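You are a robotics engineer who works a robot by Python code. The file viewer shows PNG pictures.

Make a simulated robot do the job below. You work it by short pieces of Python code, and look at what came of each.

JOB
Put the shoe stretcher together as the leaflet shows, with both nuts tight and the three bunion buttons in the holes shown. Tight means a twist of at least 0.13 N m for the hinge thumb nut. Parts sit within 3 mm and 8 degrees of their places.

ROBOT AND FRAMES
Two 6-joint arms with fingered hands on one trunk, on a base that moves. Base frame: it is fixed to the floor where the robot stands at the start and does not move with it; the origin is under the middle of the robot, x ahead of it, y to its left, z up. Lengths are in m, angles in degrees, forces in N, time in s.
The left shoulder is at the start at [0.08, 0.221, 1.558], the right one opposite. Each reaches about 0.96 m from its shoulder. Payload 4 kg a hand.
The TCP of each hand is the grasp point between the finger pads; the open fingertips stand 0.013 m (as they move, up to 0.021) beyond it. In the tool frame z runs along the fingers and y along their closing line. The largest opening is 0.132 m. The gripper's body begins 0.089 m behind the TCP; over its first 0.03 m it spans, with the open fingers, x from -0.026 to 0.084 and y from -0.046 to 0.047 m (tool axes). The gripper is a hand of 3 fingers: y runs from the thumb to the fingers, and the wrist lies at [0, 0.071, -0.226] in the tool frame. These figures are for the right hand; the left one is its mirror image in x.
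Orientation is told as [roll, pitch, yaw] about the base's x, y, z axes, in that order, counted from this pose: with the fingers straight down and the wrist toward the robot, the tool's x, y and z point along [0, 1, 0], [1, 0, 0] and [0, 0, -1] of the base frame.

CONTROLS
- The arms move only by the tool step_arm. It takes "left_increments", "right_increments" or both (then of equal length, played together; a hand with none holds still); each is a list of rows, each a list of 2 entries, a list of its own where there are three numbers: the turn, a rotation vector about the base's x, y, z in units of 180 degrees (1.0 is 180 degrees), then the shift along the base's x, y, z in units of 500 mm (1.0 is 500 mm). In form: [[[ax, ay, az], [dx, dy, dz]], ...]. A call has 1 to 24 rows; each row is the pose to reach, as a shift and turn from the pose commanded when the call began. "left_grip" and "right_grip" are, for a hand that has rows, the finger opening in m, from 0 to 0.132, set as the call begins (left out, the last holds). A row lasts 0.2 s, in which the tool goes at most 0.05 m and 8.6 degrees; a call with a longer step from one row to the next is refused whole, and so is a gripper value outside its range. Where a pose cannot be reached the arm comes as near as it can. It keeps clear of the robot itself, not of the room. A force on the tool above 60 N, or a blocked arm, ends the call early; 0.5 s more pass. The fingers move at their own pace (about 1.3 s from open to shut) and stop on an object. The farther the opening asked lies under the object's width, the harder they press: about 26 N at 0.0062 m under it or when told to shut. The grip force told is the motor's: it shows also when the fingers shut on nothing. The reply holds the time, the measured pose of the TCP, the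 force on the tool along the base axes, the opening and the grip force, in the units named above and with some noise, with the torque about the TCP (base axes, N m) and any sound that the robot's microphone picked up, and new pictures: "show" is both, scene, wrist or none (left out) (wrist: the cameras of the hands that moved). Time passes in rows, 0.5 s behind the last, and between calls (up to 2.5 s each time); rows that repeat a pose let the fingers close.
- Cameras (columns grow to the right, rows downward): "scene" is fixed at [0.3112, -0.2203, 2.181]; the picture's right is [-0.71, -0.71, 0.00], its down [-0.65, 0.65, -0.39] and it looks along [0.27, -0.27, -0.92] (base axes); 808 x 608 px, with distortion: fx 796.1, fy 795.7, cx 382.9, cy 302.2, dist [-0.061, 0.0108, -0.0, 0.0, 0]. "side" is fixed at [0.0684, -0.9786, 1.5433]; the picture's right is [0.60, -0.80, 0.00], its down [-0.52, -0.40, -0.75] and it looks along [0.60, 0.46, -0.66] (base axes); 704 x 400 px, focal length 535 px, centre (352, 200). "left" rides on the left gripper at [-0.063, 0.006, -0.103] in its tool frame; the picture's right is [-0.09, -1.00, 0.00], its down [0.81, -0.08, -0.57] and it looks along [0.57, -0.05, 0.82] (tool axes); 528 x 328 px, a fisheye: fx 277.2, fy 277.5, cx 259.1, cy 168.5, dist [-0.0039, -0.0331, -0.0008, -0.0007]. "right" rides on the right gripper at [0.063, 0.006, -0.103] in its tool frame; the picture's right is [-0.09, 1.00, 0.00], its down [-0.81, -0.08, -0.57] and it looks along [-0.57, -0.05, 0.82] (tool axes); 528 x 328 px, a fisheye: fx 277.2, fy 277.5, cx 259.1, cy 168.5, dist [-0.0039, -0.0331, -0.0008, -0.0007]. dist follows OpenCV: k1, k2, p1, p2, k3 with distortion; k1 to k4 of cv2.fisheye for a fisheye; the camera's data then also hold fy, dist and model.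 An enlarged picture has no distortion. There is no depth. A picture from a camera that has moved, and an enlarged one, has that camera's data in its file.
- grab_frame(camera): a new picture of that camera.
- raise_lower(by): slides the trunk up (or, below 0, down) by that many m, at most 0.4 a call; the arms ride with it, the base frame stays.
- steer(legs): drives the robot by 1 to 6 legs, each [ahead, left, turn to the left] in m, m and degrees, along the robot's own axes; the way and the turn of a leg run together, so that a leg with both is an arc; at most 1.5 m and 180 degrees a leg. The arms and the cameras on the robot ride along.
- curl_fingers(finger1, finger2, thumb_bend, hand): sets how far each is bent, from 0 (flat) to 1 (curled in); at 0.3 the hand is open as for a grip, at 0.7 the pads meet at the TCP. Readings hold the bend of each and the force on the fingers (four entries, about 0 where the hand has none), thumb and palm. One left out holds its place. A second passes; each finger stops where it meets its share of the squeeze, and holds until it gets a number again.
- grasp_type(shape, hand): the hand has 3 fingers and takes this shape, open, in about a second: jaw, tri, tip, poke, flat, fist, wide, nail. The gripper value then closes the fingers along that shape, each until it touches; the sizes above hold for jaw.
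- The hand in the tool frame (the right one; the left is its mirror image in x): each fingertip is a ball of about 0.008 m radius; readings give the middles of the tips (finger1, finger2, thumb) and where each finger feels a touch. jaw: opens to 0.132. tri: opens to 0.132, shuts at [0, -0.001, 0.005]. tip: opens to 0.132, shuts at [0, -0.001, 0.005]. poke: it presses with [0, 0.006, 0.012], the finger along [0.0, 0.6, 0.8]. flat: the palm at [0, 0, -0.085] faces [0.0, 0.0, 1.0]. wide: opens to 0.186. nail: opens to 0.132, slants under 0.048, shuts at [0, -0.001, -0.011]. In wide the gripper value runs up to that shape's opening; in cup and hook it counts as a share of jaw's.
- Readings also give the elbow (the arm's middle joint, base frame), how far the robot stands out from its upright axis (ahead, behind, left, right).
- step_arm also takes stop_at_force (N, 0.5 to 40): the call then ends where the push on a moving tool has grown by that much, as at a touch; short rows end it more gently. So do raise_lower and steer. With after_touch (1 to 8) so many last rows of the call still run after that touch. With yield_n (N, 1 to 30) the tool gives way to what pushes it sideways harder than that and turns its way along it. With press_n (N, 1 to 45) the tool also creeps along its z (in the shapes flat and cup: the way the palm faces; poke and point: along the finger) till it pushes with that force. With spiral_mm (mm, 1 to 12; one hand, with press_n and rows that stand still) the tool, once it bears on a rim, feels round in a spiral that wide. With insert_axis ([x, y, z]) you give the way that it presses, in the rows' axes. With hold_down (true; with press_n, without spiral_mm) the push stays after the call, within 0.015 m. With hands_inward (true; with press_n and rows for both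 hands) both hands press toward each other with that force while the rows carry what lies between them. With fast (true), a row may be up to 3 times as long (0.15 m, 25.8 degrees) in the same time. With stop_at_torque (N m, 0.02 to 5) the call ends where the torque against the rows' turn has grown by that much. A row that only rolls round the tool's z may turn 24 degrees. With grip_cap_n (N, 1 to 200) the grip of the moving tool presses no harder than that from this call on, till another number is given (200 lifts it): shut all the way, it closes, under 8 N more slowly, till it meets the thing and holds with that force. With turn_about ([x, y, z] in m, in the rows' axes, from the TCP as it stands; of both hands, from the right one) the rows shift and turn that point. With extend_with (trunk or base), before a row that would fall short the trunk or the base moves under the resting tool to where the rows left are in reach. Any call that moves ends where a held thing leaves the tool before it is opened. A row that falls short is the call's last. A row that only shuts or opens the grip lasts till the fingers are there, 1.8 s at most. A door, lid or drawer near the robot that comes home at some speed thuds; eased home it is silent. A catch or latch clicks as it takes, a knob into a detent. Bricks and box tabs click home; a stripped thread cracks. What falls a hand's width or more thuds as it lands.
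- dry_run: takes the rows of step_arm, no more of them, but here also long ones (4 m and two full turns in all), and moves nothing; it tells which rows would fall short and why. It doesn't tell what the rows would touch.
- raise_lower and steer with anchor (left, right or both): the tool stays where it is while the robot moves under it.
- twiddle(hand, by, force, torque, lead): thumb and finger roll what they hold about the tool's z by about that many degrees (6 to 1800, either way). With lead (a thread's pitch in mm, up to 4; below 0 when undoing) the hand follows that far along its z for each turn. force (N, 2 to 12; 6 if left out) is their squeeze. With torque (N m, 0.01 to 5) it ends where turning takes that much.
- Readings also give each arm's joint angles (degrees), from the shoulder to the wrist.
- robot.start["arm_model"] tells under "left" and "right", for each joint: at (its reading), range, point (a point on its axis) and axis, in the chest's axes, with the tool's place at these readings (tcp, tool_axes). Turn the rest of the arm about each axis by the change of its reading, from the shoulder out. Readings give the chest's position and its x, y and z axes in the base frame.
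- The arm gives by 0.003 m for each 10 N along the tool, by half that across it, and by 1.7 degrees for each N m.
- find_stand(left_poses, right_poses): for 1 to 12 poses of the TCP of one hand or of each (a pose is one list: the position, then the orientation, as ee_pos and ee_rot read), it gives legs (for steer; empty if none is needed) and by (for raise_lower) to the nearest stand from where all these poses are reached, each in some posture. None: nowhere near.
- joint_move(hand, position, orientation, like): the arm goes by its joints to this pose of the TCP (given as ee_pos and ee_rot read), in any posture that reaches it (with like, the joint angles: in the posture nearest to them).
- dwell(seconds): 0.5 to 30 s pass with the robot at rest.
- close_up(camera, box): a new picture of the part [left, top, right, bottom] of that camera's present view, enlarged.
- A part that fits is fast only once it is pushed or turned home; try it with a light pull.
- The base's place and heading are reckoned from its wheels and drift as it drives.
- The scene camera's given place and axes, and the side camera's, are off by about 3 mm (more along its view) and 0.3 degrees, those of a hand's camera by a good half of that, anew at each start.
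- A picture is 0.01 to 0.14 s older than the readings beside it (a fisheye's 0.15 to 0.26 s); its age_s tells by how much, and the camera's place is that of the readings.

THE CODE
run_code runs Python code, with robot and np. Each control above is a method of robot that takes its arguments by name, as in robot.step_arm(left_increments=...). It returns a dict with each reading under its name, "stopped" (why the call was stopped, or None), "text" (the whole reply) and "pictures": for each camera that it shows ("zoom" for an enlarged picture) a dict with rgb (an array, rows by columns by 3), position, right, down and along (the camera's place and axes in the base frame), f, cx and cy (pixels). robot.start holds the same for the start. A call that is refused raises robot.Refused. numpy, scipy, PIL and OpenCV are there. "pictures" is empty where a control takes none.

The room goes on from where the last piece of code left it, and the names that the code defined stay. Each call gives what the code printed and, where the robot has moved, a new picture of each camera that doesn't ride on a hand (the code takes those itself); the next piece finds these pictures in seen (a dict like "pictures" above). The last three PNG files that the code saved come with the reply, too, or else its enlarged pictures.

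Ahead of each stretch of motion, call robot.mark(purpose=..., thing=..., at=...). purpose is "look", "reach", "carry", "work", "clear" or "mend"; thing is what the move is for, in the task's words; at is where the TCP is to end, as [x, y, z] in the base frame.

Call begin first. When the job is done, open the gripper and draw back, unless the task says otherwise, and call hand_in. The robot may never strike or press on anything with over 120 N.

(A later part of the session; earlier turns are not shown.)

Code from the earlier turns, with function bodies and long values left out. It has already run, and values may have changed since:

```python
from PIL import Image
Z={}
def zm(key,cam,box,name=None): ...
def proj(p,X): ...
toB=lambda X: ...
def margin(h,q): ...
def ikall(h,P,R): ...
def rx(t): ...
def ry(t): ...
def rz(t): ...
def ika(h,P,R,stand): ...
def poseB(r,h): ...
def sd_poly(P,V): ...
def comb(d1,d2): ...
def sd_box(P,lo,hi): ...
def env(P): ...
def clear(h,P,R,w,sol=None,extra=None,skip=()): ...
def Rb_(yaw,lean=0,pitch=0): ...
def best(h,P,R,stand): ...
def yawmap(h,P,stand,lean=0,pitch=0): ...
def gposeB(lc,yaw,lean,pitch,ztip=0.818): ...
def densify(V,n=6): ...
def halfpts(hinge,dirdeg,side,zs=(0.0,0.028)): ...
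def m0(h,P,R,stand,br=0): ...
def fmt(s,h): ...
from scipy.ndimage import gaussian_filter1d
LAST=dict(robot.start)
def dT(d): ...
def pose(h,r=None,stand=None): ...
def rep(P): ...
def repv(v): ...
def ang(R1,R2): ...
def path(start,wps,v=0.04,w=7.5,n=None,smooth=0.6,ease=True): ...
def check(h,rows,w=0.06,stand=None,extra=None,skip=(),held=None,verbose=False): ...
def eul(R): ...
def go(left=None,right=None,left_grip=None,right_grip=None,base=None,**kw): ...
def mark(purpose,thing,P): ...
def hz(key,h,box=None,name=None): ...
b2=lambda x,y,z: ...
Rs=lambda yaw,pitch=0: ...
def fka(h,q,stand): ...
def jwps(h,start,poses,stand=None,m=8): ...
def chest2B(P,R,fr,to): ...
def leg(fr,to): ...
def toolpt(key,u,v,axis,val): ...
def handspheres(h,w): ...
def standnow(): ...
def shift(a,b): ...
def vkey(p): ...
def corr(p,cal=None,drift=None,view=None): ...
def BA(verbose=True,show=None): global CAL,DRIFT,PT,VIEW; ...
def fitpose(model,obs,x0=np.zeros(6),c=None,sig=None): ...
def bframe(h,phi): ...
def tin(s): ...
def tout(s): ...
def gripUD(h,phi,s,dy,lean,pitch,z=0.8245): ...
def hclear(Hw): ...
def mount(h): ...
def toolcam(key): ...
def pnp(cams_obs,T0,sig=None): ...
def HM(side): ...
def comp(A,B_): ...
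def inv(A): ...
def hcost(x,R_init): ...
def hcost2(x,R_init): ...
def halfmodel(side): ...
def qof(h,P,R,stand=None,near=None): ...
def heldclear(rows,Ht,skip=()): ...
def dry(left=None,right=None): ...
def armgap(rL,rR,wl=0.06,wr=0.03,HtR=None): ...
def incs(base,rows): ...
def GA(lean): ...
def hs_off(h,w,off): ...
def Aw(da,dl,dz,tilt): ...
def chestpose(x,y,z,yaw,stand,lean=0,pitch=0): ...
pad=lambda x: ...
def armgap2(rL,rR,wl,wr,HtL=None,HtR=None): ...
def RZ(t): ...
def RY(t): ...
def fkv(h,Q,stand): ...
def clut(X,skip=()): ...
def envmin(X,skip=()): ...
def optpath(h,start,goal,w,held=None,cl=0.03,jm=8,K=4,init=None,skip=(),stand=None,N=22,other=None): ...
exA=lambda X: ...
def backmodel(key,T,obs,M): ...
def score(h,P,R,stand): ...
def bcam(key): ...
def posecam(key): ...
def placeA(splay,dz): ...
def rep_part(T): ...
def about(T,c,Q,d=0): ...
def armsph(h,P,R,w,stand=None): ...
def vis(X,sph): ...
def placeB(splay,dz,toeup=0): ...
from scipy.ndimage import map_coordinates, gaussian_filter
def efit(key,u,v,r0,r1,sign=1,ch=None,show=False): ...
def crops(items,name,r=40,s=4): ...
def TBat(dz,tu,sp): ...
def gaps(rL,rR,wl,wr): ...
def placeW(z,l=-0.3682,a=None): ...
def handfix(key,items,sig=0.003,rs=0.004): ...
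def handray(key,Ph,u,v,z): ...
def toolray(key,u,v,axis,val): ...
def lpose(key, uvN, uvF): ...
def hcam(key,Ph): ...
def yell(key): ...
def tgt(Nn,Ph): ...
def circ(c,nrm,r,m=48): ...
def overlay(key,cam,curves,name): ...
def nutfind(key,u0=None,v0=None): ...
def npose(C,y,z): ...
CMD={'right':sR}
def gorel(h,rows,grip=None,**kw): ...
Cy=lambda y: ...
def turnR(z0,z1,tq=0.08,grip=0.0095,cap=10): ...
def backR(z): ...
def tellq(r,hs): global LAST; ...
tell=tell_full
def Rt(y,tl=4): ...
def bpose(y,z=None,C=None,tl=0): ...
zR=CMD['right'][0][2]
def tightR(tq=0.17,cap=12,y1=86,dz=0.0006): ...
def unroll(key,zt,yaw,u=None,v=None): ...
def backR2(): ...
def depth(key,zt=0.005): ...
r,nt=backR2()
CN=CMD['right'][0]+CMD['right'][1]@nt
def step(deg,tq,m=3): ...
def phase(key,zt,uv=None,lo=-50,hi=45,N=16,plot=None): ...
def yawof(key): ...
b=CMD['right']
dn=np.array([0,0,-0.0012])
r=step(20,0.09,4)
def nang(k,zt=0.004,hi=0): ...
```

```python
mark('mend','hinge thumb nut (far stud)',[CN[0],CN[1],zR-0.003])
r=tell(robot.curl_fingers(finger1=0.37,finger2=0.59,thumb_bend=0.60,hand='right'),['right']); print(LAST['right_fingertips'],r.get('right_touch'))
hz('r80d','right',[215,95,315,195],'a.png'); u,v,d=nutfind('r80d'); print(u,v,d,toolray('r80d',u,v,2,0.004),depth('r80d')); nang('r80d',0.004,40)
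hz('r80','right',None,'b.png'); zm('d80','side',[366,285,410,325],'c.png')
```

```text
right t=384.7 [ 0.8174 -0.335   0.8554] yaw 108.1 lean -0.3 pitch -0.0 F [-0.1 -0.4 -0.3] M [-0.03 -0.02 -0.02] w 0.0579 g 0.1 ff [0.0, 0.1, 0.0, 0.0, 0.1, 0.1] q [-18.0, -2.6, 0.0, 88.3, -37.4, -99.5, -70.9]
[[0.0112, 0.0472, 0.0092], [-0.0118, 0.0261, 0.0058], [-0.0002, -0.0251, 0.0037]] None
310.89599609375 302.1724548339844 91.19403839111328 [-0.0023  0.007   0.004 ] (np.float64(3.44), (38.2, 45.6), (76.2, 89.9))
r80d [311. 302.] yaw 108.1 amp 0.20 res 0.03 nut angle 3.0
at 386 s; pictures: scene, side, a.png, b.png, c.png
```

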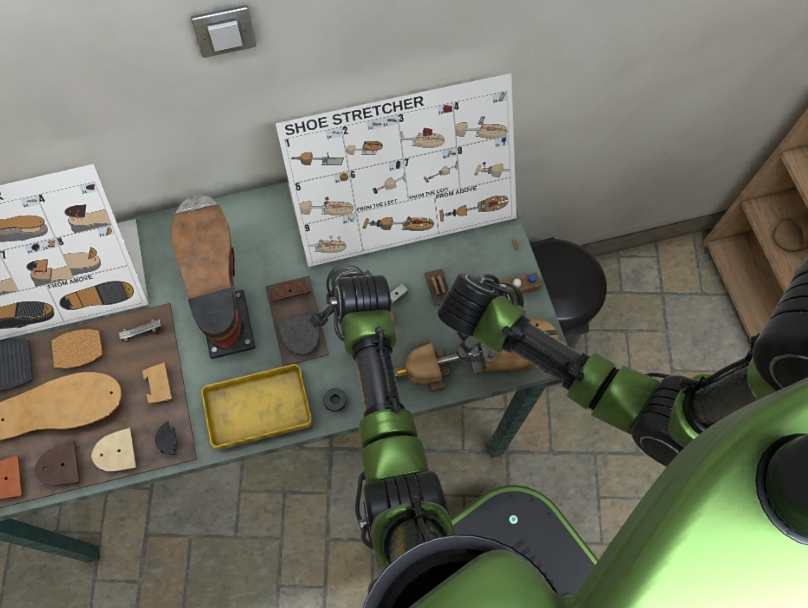

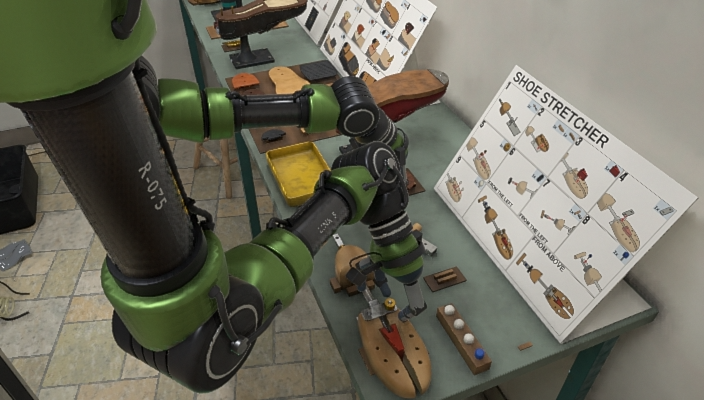

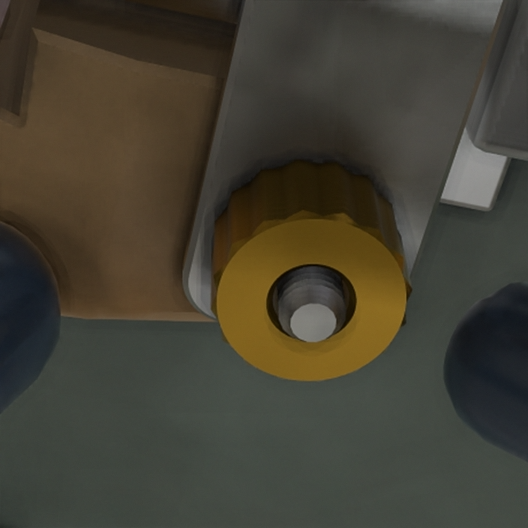

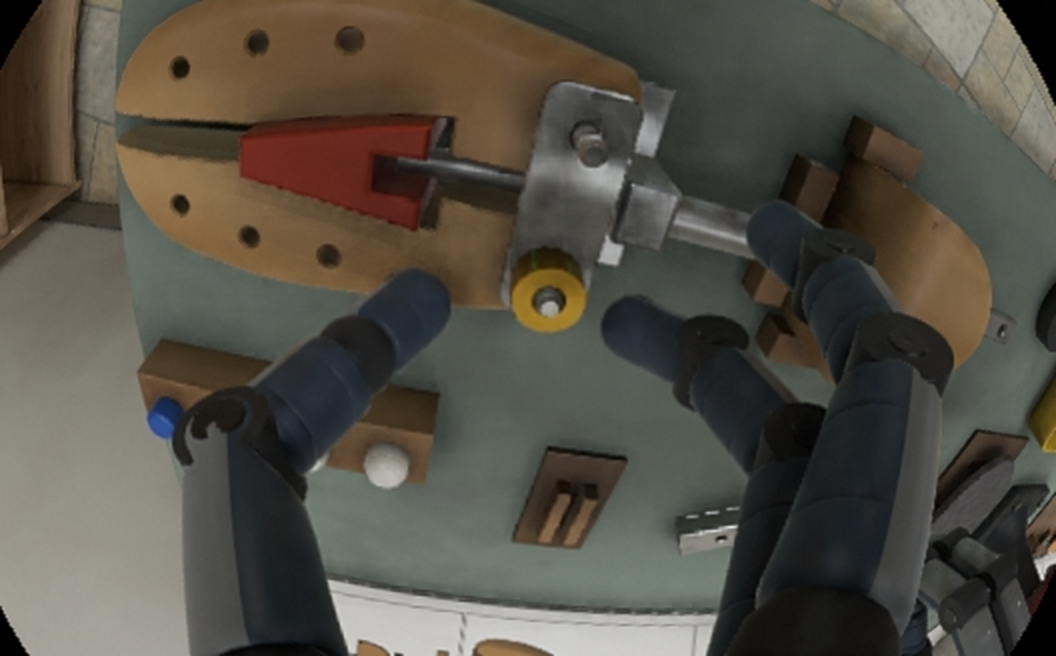

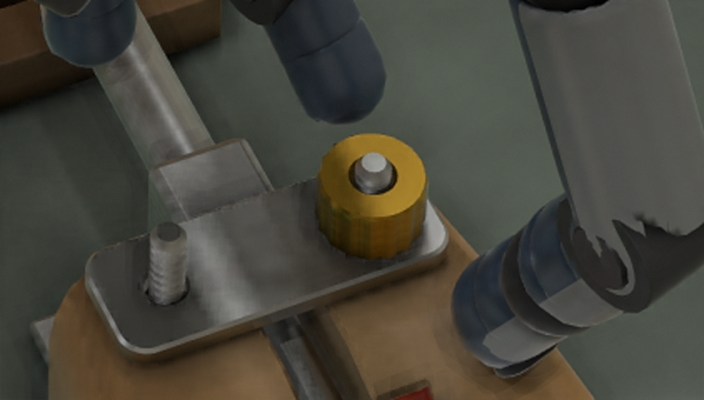

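```python
sR=pose('right'); CMD['right']=sR
nt=toolray('r80d',u,v,2,0.005); CN=sR[0]+sR[1]@nt
NB=np.array([-0.0061,0.003,0.0]); zB=sR[0][2]-0.0027
mark('work','hinge thumb nut (far stud)',bpose(112)[0])
r=gorel('right',[bpose(111,zB+0.0018),bpose(112,zB+0.0005),bpose(112)],None,grip_cap_n=200)
hz('r81d','right',[215,95,315,195]); u,v,d=nutfind('r81d'); print(toolray('r81d',u,v,2,0.0023),d,r.get('right_touch'))
r=tell(robot.curl_fingers(finger2=0.72,thumb_bend=0.695,hand='right'),['right']); print(LAST['right_bend'],LAST['right_fingertips'],r.get('right_touch'))
hz('q3','right',[240,125,300,185],'a.png'); nang('q3',0.003,30); zm('d81','side',[366,285,410,325],'b.png')
```

```text
right t=387.5 [ 0.8123 -0.3323  0.8513] yaw 112.1 lean 0.2 pitch 0.1 F [-0.   0.2  0.1] M [ 0.04 -0.01  0.  ] w 0.0733 g 0.1 ff [0.0, 0.0, 0.1, 0.0, 0.0, 0.0] q [-19.2, -3.1, 0.0, 88.2, -38.2, -97.6, -73.0]
  > right joints allow a turn about the tool's z of: [30.0, -90.0]
[-0.0067  0.0027  0.0023] 91.2309341430664 None
right t=389.2 [ 0.8133 -0.3349  0.8564] yaw 111.9 lean 0.1 pitch -0.6 F [ 5.2 -8.9 21.5] M [-0.27 -0.52 -0.14] w 0.0543 g 0.1 ff [0.0, 0.0, 0.0, 0.0, 0.0, 0.0] q [-19.1, -3.3, 0.0, 89.1, -38.5, -97.9, -73.1]
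[0.37, 0.66, 0.69] [[0.0115, 0.0623, 0.0052], [-0.0121, 0.0133, 0.0059], [-0.0003, -0.0059, 0.0008]] None
q3 [234 285] yaw 111.9 amp 0.20 res 0.05 nut angle 7.5
at 390 s; pictures: scene, side, a.png, b.png
```

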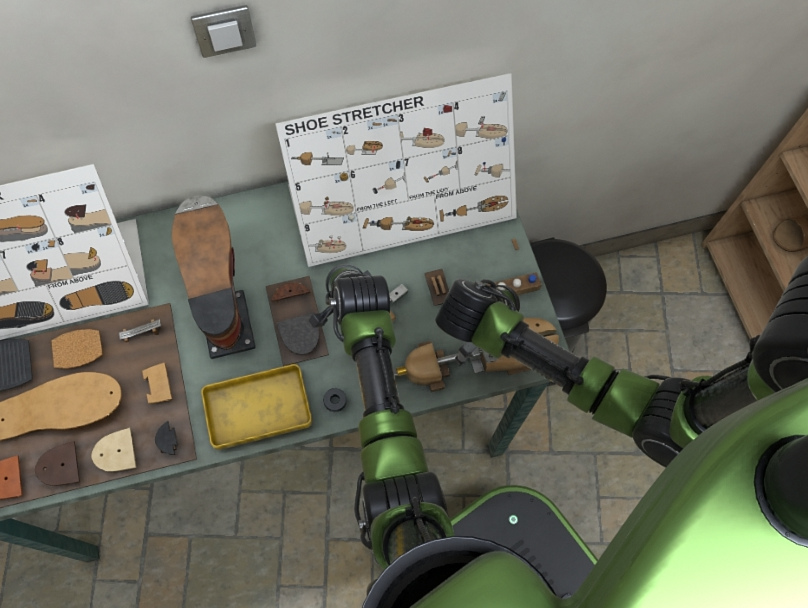

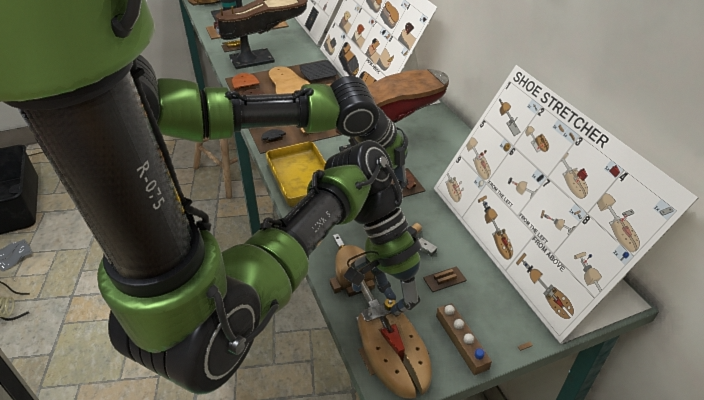

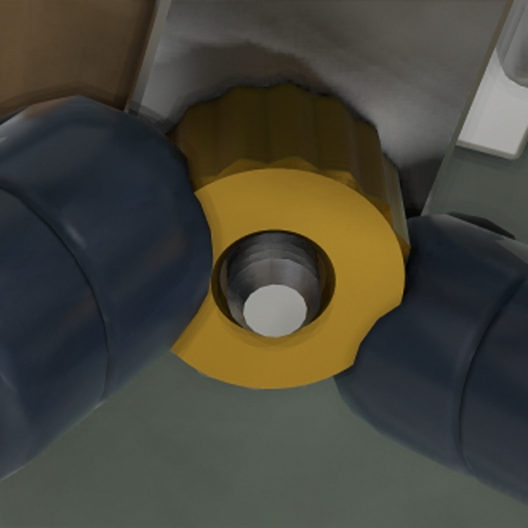

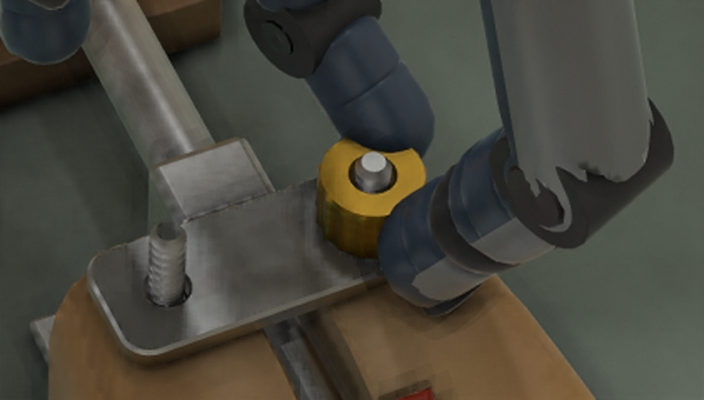

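```python
r=tell(robot.dwell(seconds=0.5),['right']); print(LAST['right_bend'],LAST['right_fingertips'],r.get('right_touch'))
zm('d82','side',[380,292,410,320],'a.png'); hz('r82','right',None,'b.png'); hz('l82','left',[70,200,140,290],'c.png')
```

```text
right t=392.6 [ 0.8155 -0.3317  0.8536] yaw 112.1 lean -0.1 pitch -0.4 F [ 4.1 -1.8  5.7] M [ 0.08 -0.04  0.01] w 0.0599 g 27.3 ff [0.1, 37.9, 0.1, 0.0, 15.0, 0.0] q [-19.2, -3.2, 0.0, 88.7, -38.4, -97.5, -72.9]
[0.37, 0.71, 0.69] [[0.0115, 0.0623, 0.0052], [-0.0119, 0.007, 0.0028], [-0.0004, -0.0118, 0.0044]] [None, [-0.008, 0.0064, 0.0117], [-0.0003, -0.0073, 0.0049]]
at 394 s; pictures: scene, side, a.png, b.png, c.png
```

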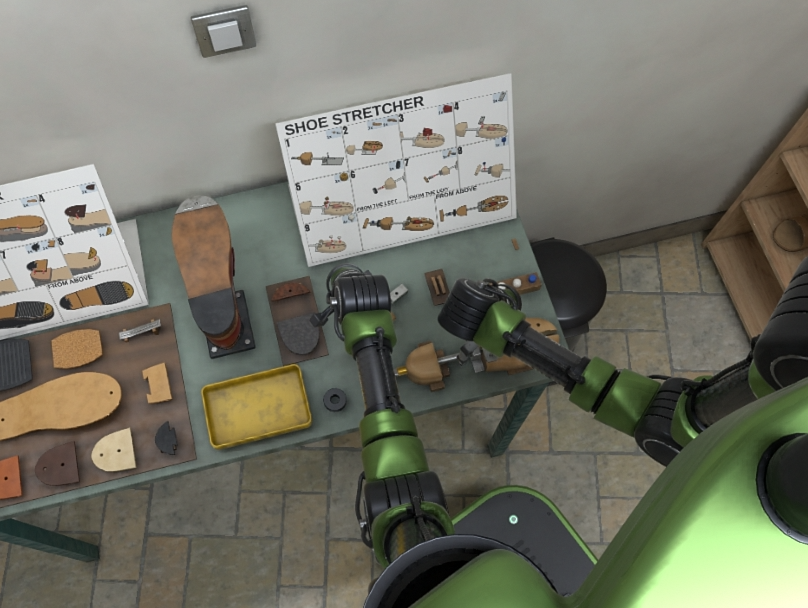

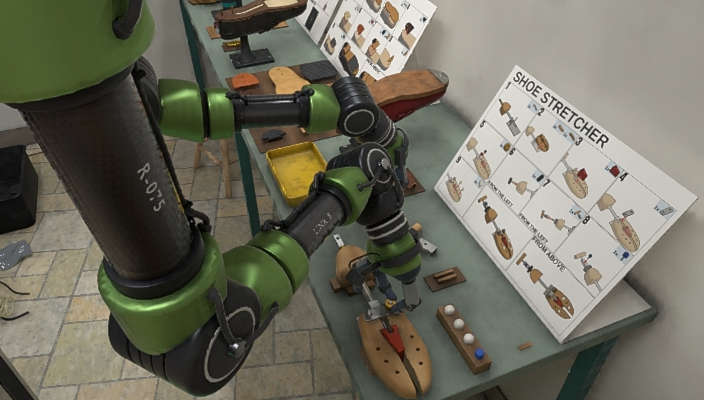

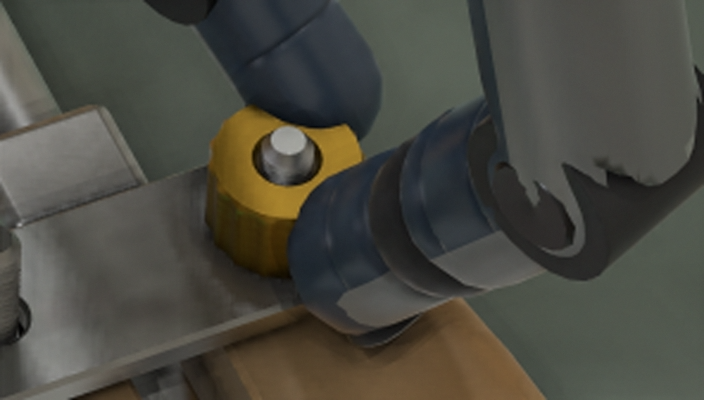

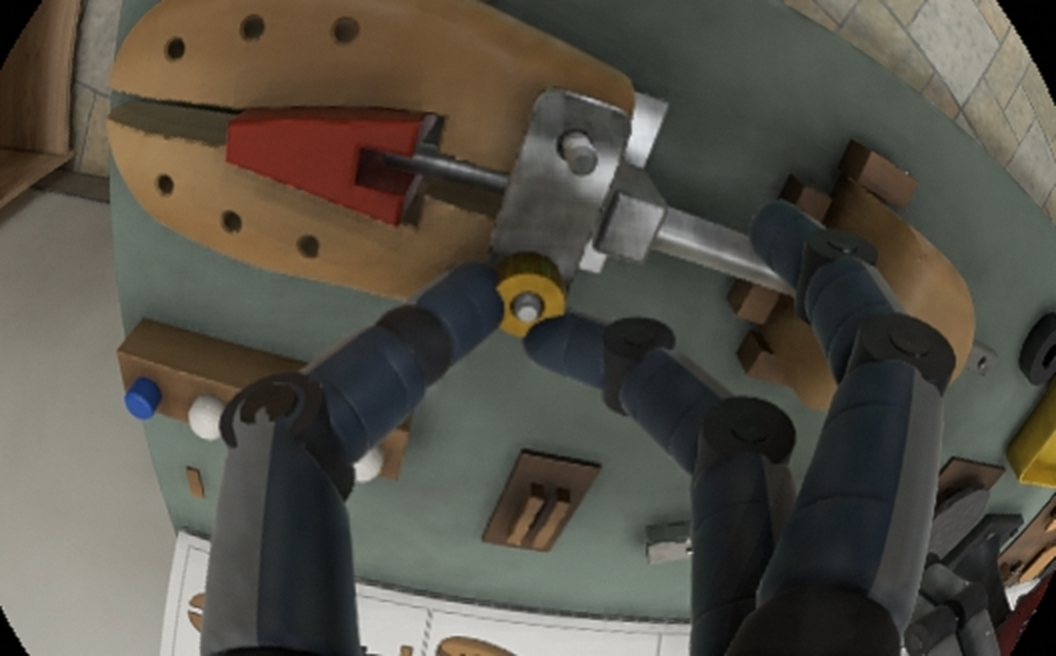

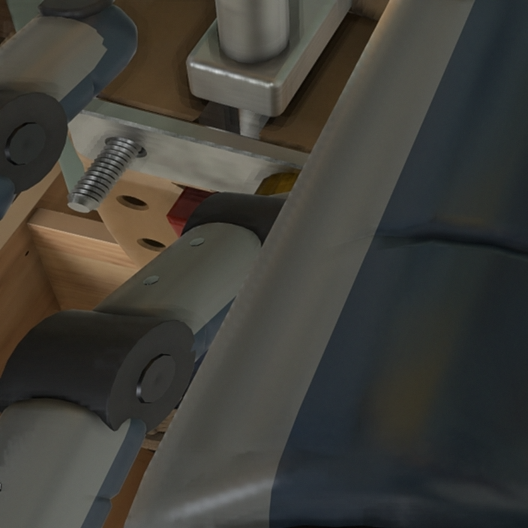

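```python
hz('t0','right',[215,95,315,195],'a.png'); hz('t0n','right',[240,125,300,185]); zm('t0s','scene',[465,305,565,380],'b.png'); zm('t0d','side',[350,270,430,335],'c.png')
nang('t0n'); print(pose('right')); print(LAST['right_fingertips'],LAST.get('right_touch'))
```

```text
t0n [219. 255.] yaw 112.1 amp 0.20 res 0.02 nut angle 18.9
(array([ 0.8155, -0.3317,  0.8536]), array([[-0.9265, -0.3762,  0.0074],
       [-0.3762,  0.9265,  0.0012],
       [-0.0073, -0.0017, -1.    ]]))
[[0.0115, 0.0623, 0.0052], [-0.0119, 0.007, 0.0028], [-0.0004, -0.0118, 0.0044]] [None, [-0.008, 0.0064, 0.0117], [-0.0003, -0.0073, 0.0049]]
at 397 s; pictures: a.png, b.png, c.png
```

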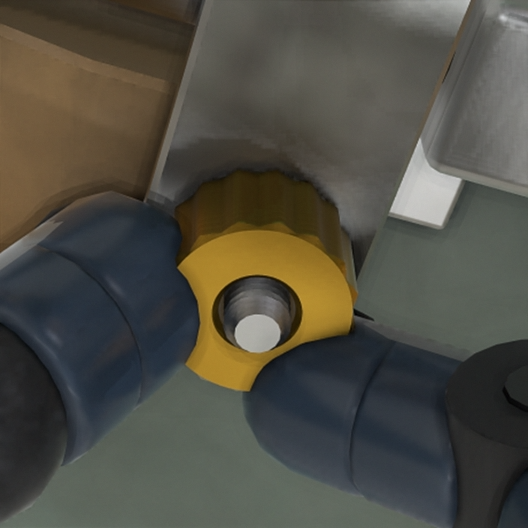

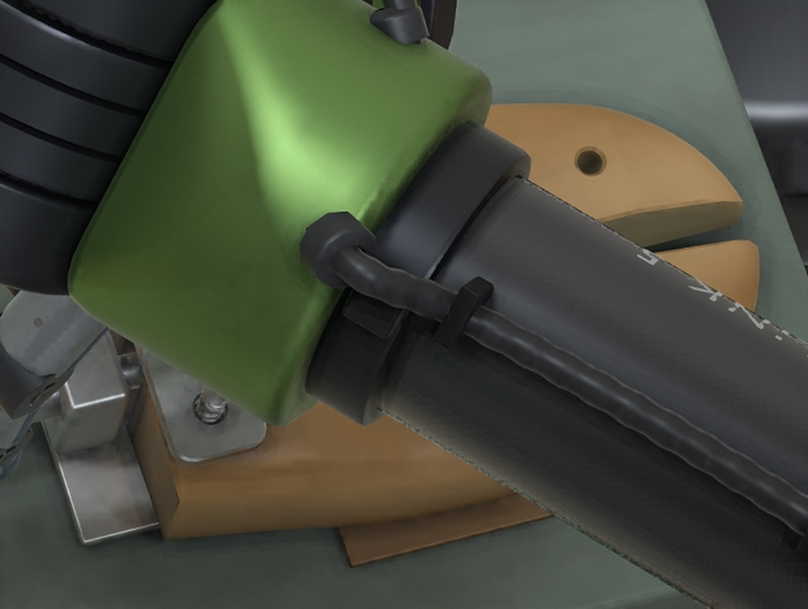

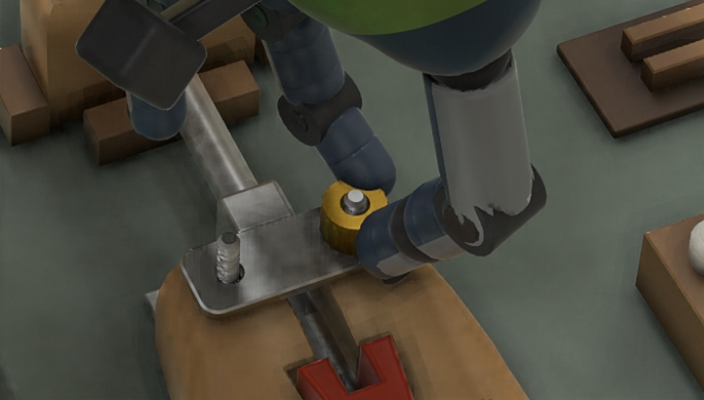

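```python
print(toolray('t0',258,313,2,0.0),toolray('t0',258,313,2,0.002))
nang('t0n',zt=0.0)
b=CMD['right']; P,R=pose('right'); cN=P+R@np.array([-0.0058,0.001,0]); print(cN)
mark('work','hinge thumb nut',about(b,cN,rz(-24))[0])
r=gorel('right',[about(b,cN,rz(-3*(i+1))) for i in range(8)],None,stop_at_torque=0.2); print(LAST['right_fingertips'],r.get('right_touch'))
hz('t1','right',[215,95,315,195],'a.png'); hz('t1n','right',[240,125,300,185]); zm('t1d','side',[350,270,430,335],'c.png'); nang('t1n',zt=0.0)
```

```text
[-0.0005  0.0024  0.    ] [-0.0018  0.0023  0.002 ]
t0n [219. 255.] yaw 112.1 amp 0.20 res 0.02 nut angle 18.3
[ 0.8205 -0.3286  0.8536]
right t=400.1 [ 0.8159 -0.3313  0.8542] yaw 87.7 lean 0.1 pitch -0.9 F [ 6.4 -2.6  2.1] M [-0.04 -0.03 -0.05] w 0.0602 g 2.7 ff [0.1, 5.8, 0.0, 0.1, 0.1, 0.0] q [-17.3, 0.8, 0.0, 84.4, -32.0, -110.0, -53.6]
STOPPED: stopped in row 8 (right hand): the held thing left the tool; the commanded pose is now the measured one
  > right joints allow a turn about the tool's z of: [10.0, -110.0]
  > stopped in row 8 (right hand): the held thing left the tool; the commanded pose is now the measured one
[[0.0115, 0.0623, 0.0052], [-0.0119, 0.0022, 0.0034], [-0.0008, -0.0122, 0.0043]] [None, [-0.0082, 0.0059, 0.0086], None]
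t1n [234 285] yaw 87.7 amp 0.17 res 0.34 nut angle 5.4
at 401 s; pictures: scene, side, a.png, c.png
```

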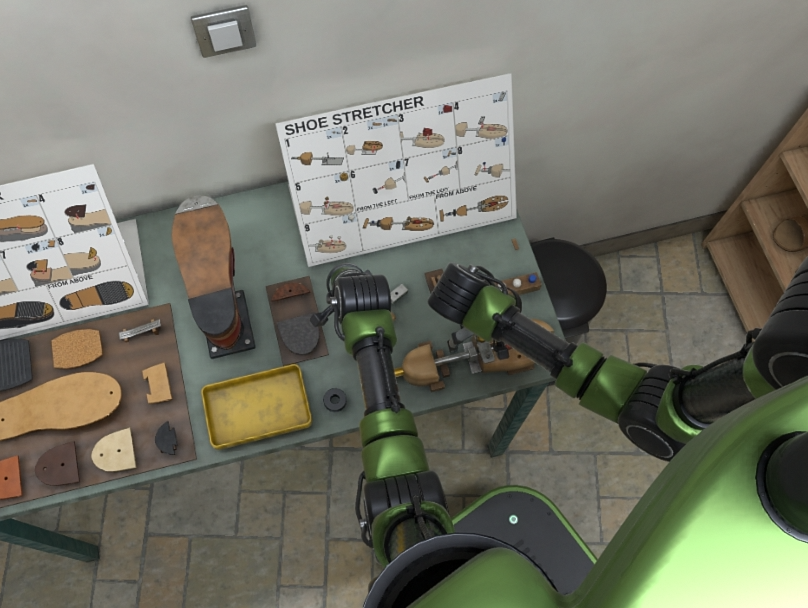

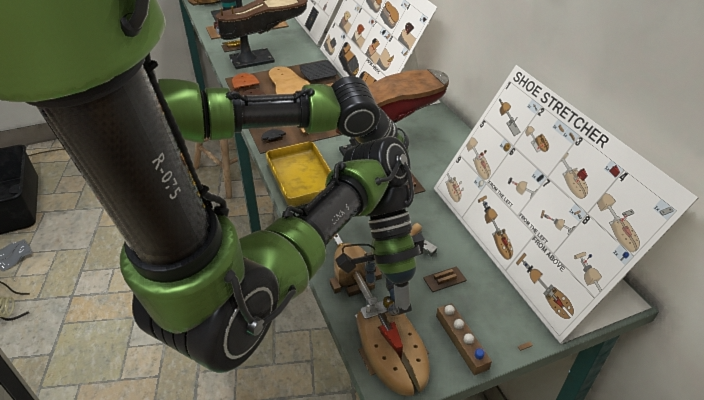

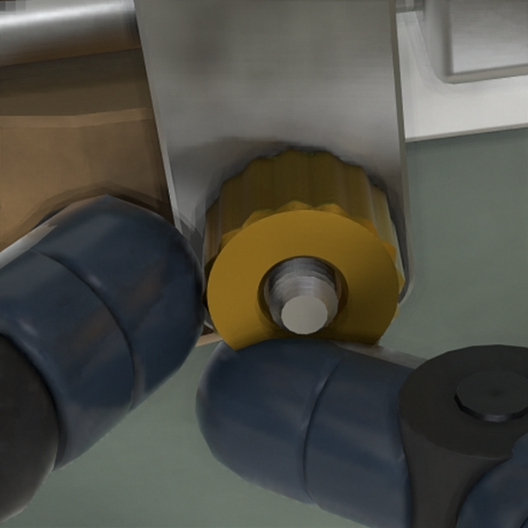

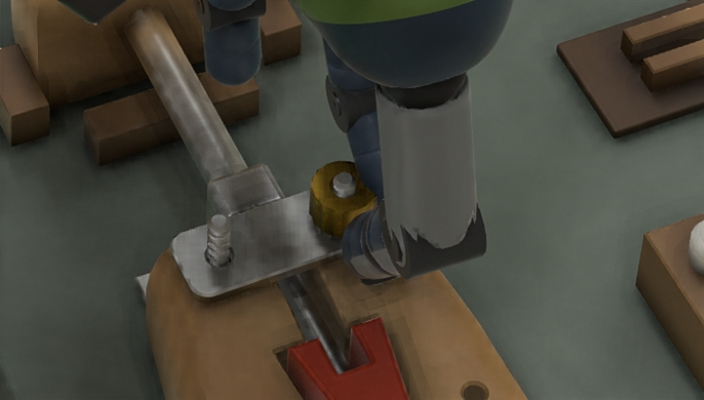

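```python
ks=[k for k in Z if 'r' in Z[k] and Z[k].get('cam')=='right' and Z[k]['r']['time']>300]
ks.sort(key=lambda k:Z[k]['r']['time']); lt=None
for k in ks:
    r=Z[k]['r']
    if r['time']==lt: continue
    lt=r['time']; P,R=pose('right',r,2)
    print(k,'%.1f'%lt,P,eul(R),'F',toB(r['right_force']).round(1),'Mz',toB(r['right_moment']).round(2)[2],'w',r['right_gripper_width'],'g',r['right_grasp_force'],r['right_finger forces'],'\n     ',(np.array(r['right_fingertips'])*1000).round(1).tolist(),[None if t is None else (np.array(t)*1000).round(1).tolist() for t in r.get('right_touch',[])],(r['stopped'] or '')[:70])
print(LAST['text'])
```

```text
r64d 303.1 [ 0.8209 -0.3414  0.8557] yaw 114.2 lean 0.2 pitch -0.1 F [-0.8 -0.6 -0.6] Mz 0.03 w 0.0797 g 0.0 [0.0, 0.0, 0.1, 0.0, 0.1, 0.0] 
      [[12.1, 69.0, 4.9], [-12.7, 30.8, 5.9], [-0.9, -24.8, 4.0]] [[8.1, 9.1, 10.7], [-9.2, 16.0, 15.3], None] 
r65d 306.7 [ 0.8102 -0.3277  0.8532] yaw 138.0 lean -2.8 pitch 2.9 F [-0.  -0.1  0.4] Mz 0.0 w 0.0803 g 0.1 [0.0, 0.0, 0.1, 0.0, 0.0, 0.1] 
      [[12.1, 69.0, 4.9], [-12.7, 30.8, 5.9], [-0.9, -24.8, 4.0]] [[8.1, 9.1, 10.7], [-9.2, 16.0, 15.3], None] 
r66d 310.8 [ 0.8125 -0.3275  0.8551] yaw 137.9 lean -2.8 pitch 2.8 F [ 2.9 -1.5 -0.1] Mz -0.04 w 0.0675 g 6.7 [0.0, 5.3, 0.0, 0.0, 8.1, 0.1] 
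      [[12.1, 69.0, 4.9], [-12.0, 15.8, 7.0], [-0.1, -13.2, 3.6]] [None, [-7.2, 14.4, 15.3], [-3.5, -10.6, 8.6]] 
r67d 315.8 [ 0.8108 -0.3279  0.8568] yaw 150.0 lean -0.0 pitch -0.0 F [-0.9  0.   0.5] Mz -0.03 w 0.0754 g 0.0 [0.1, 0.1, 0.0, 0.0, 0.1, 0.1] 
      [[12.1, 69.0, 4.9], [-13.0, 20.8, 5.3], [0.1, -20.7, 3.7]] [None, [-7.2, 14.4, 15.3], [-3.5, -10.6, 8.6]] 
r68d 317.9 [ 0.8105 -0.3279  0.8565] yaw 150.0 lean -0.1 pitch 0.1 F [-1.6  0.8  0.3] Mz 0.0 w 0.065 g 6.0 [0.1, 7.0, 0.1, 0.0, 5.2, 0.1] 
      [[12.1, 69.0, 4.9], [-11.7, 9.3, 6.6], [0.0, -10.1, 1.3]] [None, [-9.6, 6.0, 9.3], [-2.9, -8.2, 7.6]] 
r69 321.3 [ 0.8111 -0.3279  0.8566] yaw 150.0 lean -0.0 pitch -0.0 F [-1.5  0.3 -0.3] Mz 0.03 w 0.065 g 6.8 [0.0, 7.0, 0.0, 0.0, 5.4, 0.1] 
      [[12.1, 69.0, 4.9], [-11.7, 9.3, 6.6], [0.0, -10.1, 1.3]] [None, [-9.1, 6.5, 9.9], [-2.7, -8.0, 7.4]] 
r70d 327.8 [ 0.8121 -0.3279  0.8569] yaw 150.0 lean -0.1 pitch -0.1 F [-0.2  0.5 -1. ] Mz 0.0 w 0.0734 g 0.1 [0.0, 0.0, 0.0, 0.1, 0.0, 0.0] 
      [[12.2, 62.0, 7.1], [-11.9, 26.2, 5.3], [0.2, -24.7, 4.0]] [None, [-9.1, 6.5, 9.9], [-2.7, -8.0, 7.4]] 
r71d 335.0 [ 0.81   -0.3246  0.852 ] yaw 112.1 lean 0.2 pitch -0.1 F [-0.6  0.1 -0.8] Mz -0.03 w 0.0734 g 0.0 [0.1, 0.0, 0.0, 0.0, 0.0, 0.0] 
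      [[12.2, 62.0, 7.1], [-11.9, 26.2, 5.3], [0.2, -24.7, 4.0]] [None, [-9.1, 6.5, 9.9], [-2.7, -8.0, 7.4]] 
r72d 339.0 [ 0.8108 -0.3253  0.853 ] yaw 112.3 lean -0.0 pitch -0.1 F [ 0.9 -1.2  1.6] Mz -0.01 w 0.0599 g 11.1 [0.1, 10.8, 0.0, 0.0, 10.9, 0.1] 
      [[12.2, 62.0, 7.1], [-11.9, 15.4, 8.3], [0.0, -11.0, 3.7]] [None, [-10.4, 10.8, 10.8], [-1.3, -5.3, 3.6]] 
r73e 343.3 [ 0.8097 -0.3229  0.8556] yaw 102.8 lean -0.2 pitch -0.2 F [ 1.5 -1.8  6.8] Mz 0.01 w 0.0597 g 12.0 [0.0, 9.0, 0.0, 0.1, 15.2, 0.0] 
      [[12.2, 62.0, 7.1], [-11.7, 13.9, 8.5], [-0.2, -11.5, 8.3]] [None, [-9.6, 9.8, 9.0], [-1.0, -8.9, 12.4]] stopped in row 5 (right hand): the held thing left the tool; the comma
r74d 346.5 [ 0.818  -0.3193  0.8552] yaw -167.8 lean 0.4 pitch -0.2 F [-2.9  1.5  4.3] Mz -0.08 w 0.0211 g 0.2 [8.8, 0.0, 0.1, 0.0, 0.1, 0.0] 
      [[12.2, 16.1, 4.3], [-12.7, 18.6, 5.1], [-0.2, -20.6, 4.0]] [[10.8, 14.2, 9.2], None, None] 
r75d 354.4 [ 0.8191 -0.3348  0.8571] yaw 138.2 lean -0.2 pitch -0.0 F [-0.1 -0.5  0.5] Mz 0.0 w 0.021 g 0.0 [0.0, 0.0, 0.0, 0.0, 0.0, 0.0] 
      [[12.5, 19.2, 5.3], [-12.7, 18.6, 5.1], [-0.2, -20.6, 4.0]] [[10.8, 14.2, 9.2], None, None] 
r76d 358.4 [ 0.8161 -0.3393  0.8552] yaw 86.1 lean -0.3 pitch -0.1 F [ 0.6 -0.9  0.5] Mz 0.08 w 0.0099 g 12.1 [7.4, 4.0, 0.0, 0.0, 9.1, 0.0] 
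      [[11.9, 11.9, 3.7], [-12.8, 8.5, 4.1], [0.1, -11.1, 2.7]] [[9.0, 8.0, 5.7], [-5.7, 6.9, 3.9], [-0.6, -5.8, 3.5]] 
r77d 365.5 [ 0.8191 -0.3375  0.8565] yaw 137.9 lean -0.0 pitch 0.1 F [-0.5 -0.2  0.8] Mz -0.01 w 0.0194 g 0.0 [0.1, 0.0, 0.0, 0.0, 0.0, 0.0] 
      [[12.6, 18.4, 5.3], [-12.2, 18.2, 5.5], [0.1, -18.5, 4.2]] [[9.0, 8.0, 5.7], [-5.7, 6.9, 3.9], [-0.6, -5.8, 3.5]] 
r78d 368.6 [ 0.8158 -0.3359  0.856 ] yaw 85.9 lean -0.2 pitch -0.2 F [ 2.9 -1.2  0.8] Mz 0.05 w 0.0106 g 13.9 [7.8, 5.5, 0.0, 0.1, 11.3, 0.0] 
      [[11.9, 12.0, 4.2], [-11.7, 9.5, 4.5], [-0.1, -11.9, 3.2]] [[8.2, 7.8, 4.5], [-6.4, 7.3, 4.6], [1.4, -5.8, 4.8]] 
rb 373.8 [ 0.8176 -0.3364  0.8569] yaw 138.1 lean -0.1 pitch 0.1 F [ 0.1 -0.1 -0.7] Mz 0.0 w 0.0198 g 0.0 [0.0, 0.0, 0.0, 0.0, 0.1, 0.0] 
      [[11.3, 17.6, 4.8], [-12.1, 16.8, 4.8], [0.3, -19.2, 3.0]] [[8.2, 7.8, 4.5], [-6.4, 7.3, 4.6], [1.4, -5.8, 4.8]] 
q0 375.5 [ 0.8171 -0.3358  0.8552] yaw 138.0 lean -0.2 pitch 0.1 F [ 2.1 -1.9  0.3] Mz -0.02 w 0.0095 g 10.3 [5.2, 4.9, 0.0, 0.0, 8.9, 0.1] 
      [[11.8, 10.6, 3.7], [-12.1, 8.1, 4.1], [0.0, -10.4, 1.5]] [[7.0, 9.3, 9.4], [-7.0, 6.8, 10.2], [0.2, -6.7, 3.2]] 
q1 377.0 [ 0.8166 -0.3354  0.8565] yaw 128.3 lean -0.2 pitch 0.2 F [ 0.1 -0.5 -1. ] Mz 0.02 w 0.0079 g 5.6 [2.7, 0.7, 0.0, 0.1, 2.5, 0.0] 
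      [[11.8, 10.6, 3.7], [-12.1, 8.1, 4.1], [-0.2, -11.2, 3.2]] [[7.5, 7.5, 5.7], [-7.3, 6.5, 3.7], [0.7, -6.5, 4.1]] 
q2 382.8 [ 0.8167 -0.3347  0.8556] yaw 108.0 lean -0.3 pitch 0.1 F [-3.1 -1.2  7.3] Mz 0.13 w 0.0036 g 1.3 [0.0, 0.4, 0.1, 0.0, 0.0, 0.0] 
      [[12.3, 9.5, 4.6], [-11.6, 10.5, 5.5], [-0.2, -9.9, 4.1]] [None, [-8.7, 8.2, 14.5], None] 
r80d 384.7 [ 0.8174 -0.335   0.8554] yaw 108.1 lean -0.3 pitch -0.0 F [-0.1 -0.4 -0.3] Mz -0.02 w 0.0579 g 0.1 [0.0, 0.1, 0.0, 0.0, 0.1, 0.1] 
      [[11.2, 47.2, 9.2], [-11.8, 26.1, 5.8], [-0.2, -25.1, 3.7]] [None, [-8.7, 8.2, 14.5], None] 
r81d 387.5 [ 0.8123 -0.3323  0.8513] yaw 112.1 lean 0.2 pitch 0.1 F [-0.   0.2  0.1] Mz 0.0 w 0.0733 g 0.1 [0.0, 0.0, 0.1, 0.0, 0.0, 0.0] 
      [[11.5, 62.3, 5.2], [-11.8, 26.1, 5.8], [-0.2, -25.1, 3.7]] [None, [-8.7, 8.2, 14.5], None] 
q3 389.2 [ 0.8133 -0.3349  0.8564] yaw 111.9 lean 0.1 pitch -0.6 F [ 5.2 -8.9 21.5] Mz -0.14 w 0.0543 g 0.1 [0.0, 0.0, 0.0, 0.0, 0.0, 0.0] 
      [[11.5, 62.3, 5.2], [-12.1, 13.3, 5.9], [-0.3, -5.9, 0.8]] [None, [-8.7, 8.2, 14.5], None] 
r82 392.6 [ 0.8155 -0.3317  0.8536] yaw 112.1 lean -0.1 pitch -0.4 F [ 4.1 -1.8  5.7] Mz 0.01 w 0.0599 g 27.3 [0.1, 37.9, 0.1, 0.0, 15.0, 0.0] 
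      [[11.5, 62.3, 5.2], [-11.9, 7.0, 2.8], [-0.4, -11.8, 4.4]] [None, [-8.0, 6.4, 11.7], [-0.3, -7.3, 4.9]] 
t1 400.1 [ 0.8159 -0.3313  0.8542] yaw 87.7 lean 0.1 pitch -0.9 F [ 6.4 -2.6  2.1] Mz -0.05 w 0.0602 g 2.7 [0.1, 5.8, 0.0, 0.1, 0.1, 0.0] 
      [[11.5, 62.3, 5.2], [-11.9, 2.2, 3.4], [-0.8, -12.2, 4.3]] [None, [-8.2, 5.9, 8.6], None] stopped in row 8 (right hand): the held thing left the tool; the comma
time: 400.1
left_ee_pos: [0.7156, -0.5723, 0.8655]
left_ee_rot: [9.6, -3.2, 169.1]
left_force: [-0.5, 0.1, 0.1]
left_moment: [0.01, 0.0, -0.01]
left_gripper_width: 0.0
left_grasp_force: 7.1
left_shape: tip
left_bend: [0.72, 0.72, 0.7]
left_finger forces: [0.1, 0.1, 0.1, 0.1, 0.0, 0.0]
left_fingertips: [[-0.0115, 0.0032, 0.0048], [0.0115, 0.002, 0.0036], [-0.001, -0.0016, 0.0029]]
left_joint angles: [-24.9, 17.0, 0.0, 65.7, -9.9, -45.8, -148.1]
left_elbow: [0.3884, -0.3322, 1.1714]
right_ee_pos: [0.5381, -0.7005, 0.8545]
right_ee_rot: [-0.9, 0.1, 57.2]
right_force: [4.2, -5.5, 2.1]
right_moment: [-0.05, 0.0, -0.05]
right_gripper_width: 0.0602
right_grasp_force: 2.7
right_shape: fingers
right_bend: [0.37, 0.73, 0.69]
right_finger forces: [0.1, 5.8, 0.0, 0.1, 0.1, 0.0]
right_fingertips: [[0.0115, 0.0623, 0.0052], [-0.0119, 0.0022, 0.0034], [-0.0008, -0.0122, 0.0043]]
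right_touch: [-, [-0.0082, 0.0059, 0.0086], -]
right_joint angles: [-17.3, 0.8, 0.0, 84.4, -32.0, -110.0, -53.6]
right_elbow: [0.2355, -0.681, 1.1482]
right joints allow a turn about the tool's z of: [10.0, -110.0]
trunk travel left (down, up): [-0.774, 0.066]
robot x, y, heading: [0.1539, -0.4605, -9.9]
stands out: [0.63, 0.29, 0.315, 0.311]
chest position: [0.1559, -0.4583, 1.522]
chest axes: [[0.9858, -0.1677, -0.0025], [0.1677, 0.9858, 0.0005], [0.0024, -0.001, 1.0]]
stopped in row 8 (right hand): the held thing left the tool; the commanded pose is now the measured one
at 401 s; pictures: none, as the robot has not moved
```

```python
ks=[k for k in Z if 'r' in Z[k] and Z[k].get('cam')=='right' and 355<Z[k]['r']['time']<395]
print([(k,Z[k]['r']['time'],Z[k]['rgb'].shape) for k in ks])
ims=[Image.fromarray(Z[k]['rgb']).resize((440,440)) for k in ['r76d','r78d','q0','q1','q2','q3']]
W=Image.new('RGB',(1320,880))
for i,im in enumerate(ims): W.paste(im,(i%3*440,i//3*440))
W.save('a.png')
```

```text
[('r76d', 358.4, (528, 528, 3)), ('r76e', 358.4, (528, 528, 3)), ('rb', 373.8, (528, 528, 3)), ('r77d', 365.5, (528, 528, 3)), ('r78d', 368.6, (528, 528, 3)), ('r79d', 373.8, (528, 528, 3)), ('q0', 375.5, (528, 528, 3)), ('q1', 377.0, (528, 528, 3)), ('q2', 382.8, (528, 528, 3)), ('r80d', 384.7, (528, 528, 3)), ('r80', 384.7, (328, 528, 3)), ('r81d', 387.5, (528, 528, 3)), ('q3', 389.2, (528, 528, 3)), ('r82', 392.6, (328, 528, 3)), ('t0', 392.6, (528, 528, 3)), ('t0n', 392.6, (528, 528, 3))]
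at 401 s; pictures: a.png
```

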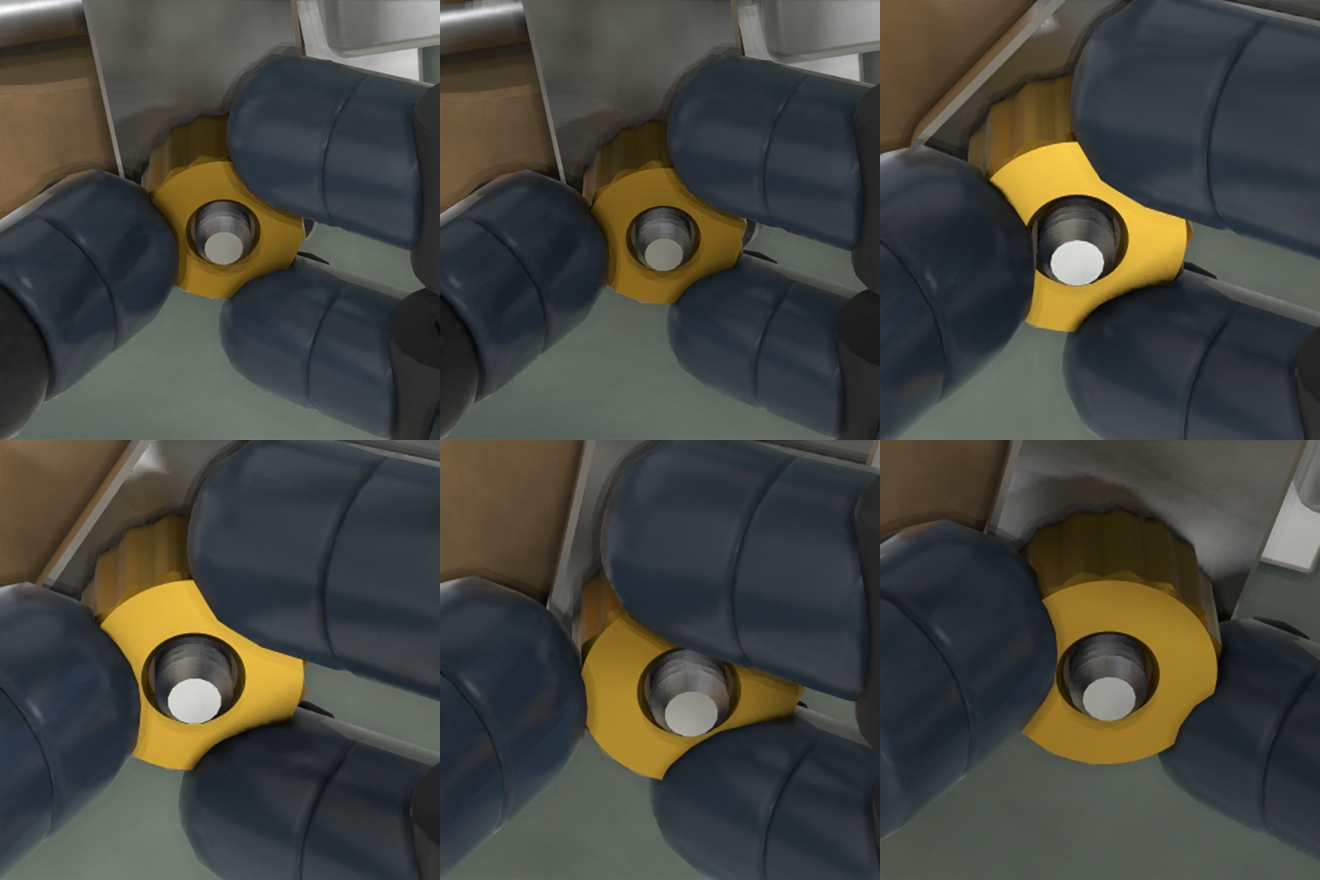

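```python
for k in ['r76d','r78d','q0','q1','q2','r80d','r81d','q3','t0','t1']:
    try:
        u,v,d=nutfind(k); print(k,round(u),round(v),round(d,1),(toolray(k,u,v,2,0.002)*1000).round(1),'f',round(Z[k]['f']))
    except Exception as e: print(k,'fail')
ims=[Image.fromarray(Z[k]['rgb']).resize((440,440)) for k in ['r80d','r81d','q3','t0','t1','t1n']]
W=Image.new('RGB',(1320,880))
for i,im in enumerate(ims): W.paste(im,(i%3*440,i//3*440))
W.save('a.png')
print(robot.start['arm_model'].keys()); print([k for k in robot.start])
```

```text
r76d 267 278 89.7 [1.7 3.4 2. ] f 1412
r78d 268 286 89.4 [0.9 3.3 2. ] f 1412
q0 fail
q1 fail
q2 fail
r80d 311 302 91.2 [-1.1  7.   2. ] f 1412
r81d 268 357 91.2 [-6.5  2.7  2. ] f 1412
q3 fail
t0 257 313 90.7 [-1.8  2.2  2. ] f 1412
t1 fail
dict_keys(['left', 'right'])
['stopped', 'text', 'time', 'left_ee_pos', 'left_ee_rot', 'left_force', 'left_moment', 'left_gripper_width', 'left_grasp_force', 'left_shape', 'left_bend', 'left_finger forces', 'left_fingertips', 'left_joint angles', 'left_elbow', 'right_ee_pos', 'right_ee_rot', 'right_force', 'right_moment', 'right_gripper_width', 'right_grasp_force', 'right_shape', 'right_bend', 'right_finger forces', 'right_fingertips', 'right_joint angles', 'right_elbow', 'trunk travel left (down, up)', 'robot x, y, heading', 'stands out', 'chest position', 'chest axes', 'pictures', 'arm_model']
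at 401 s; pictures: a.png
```

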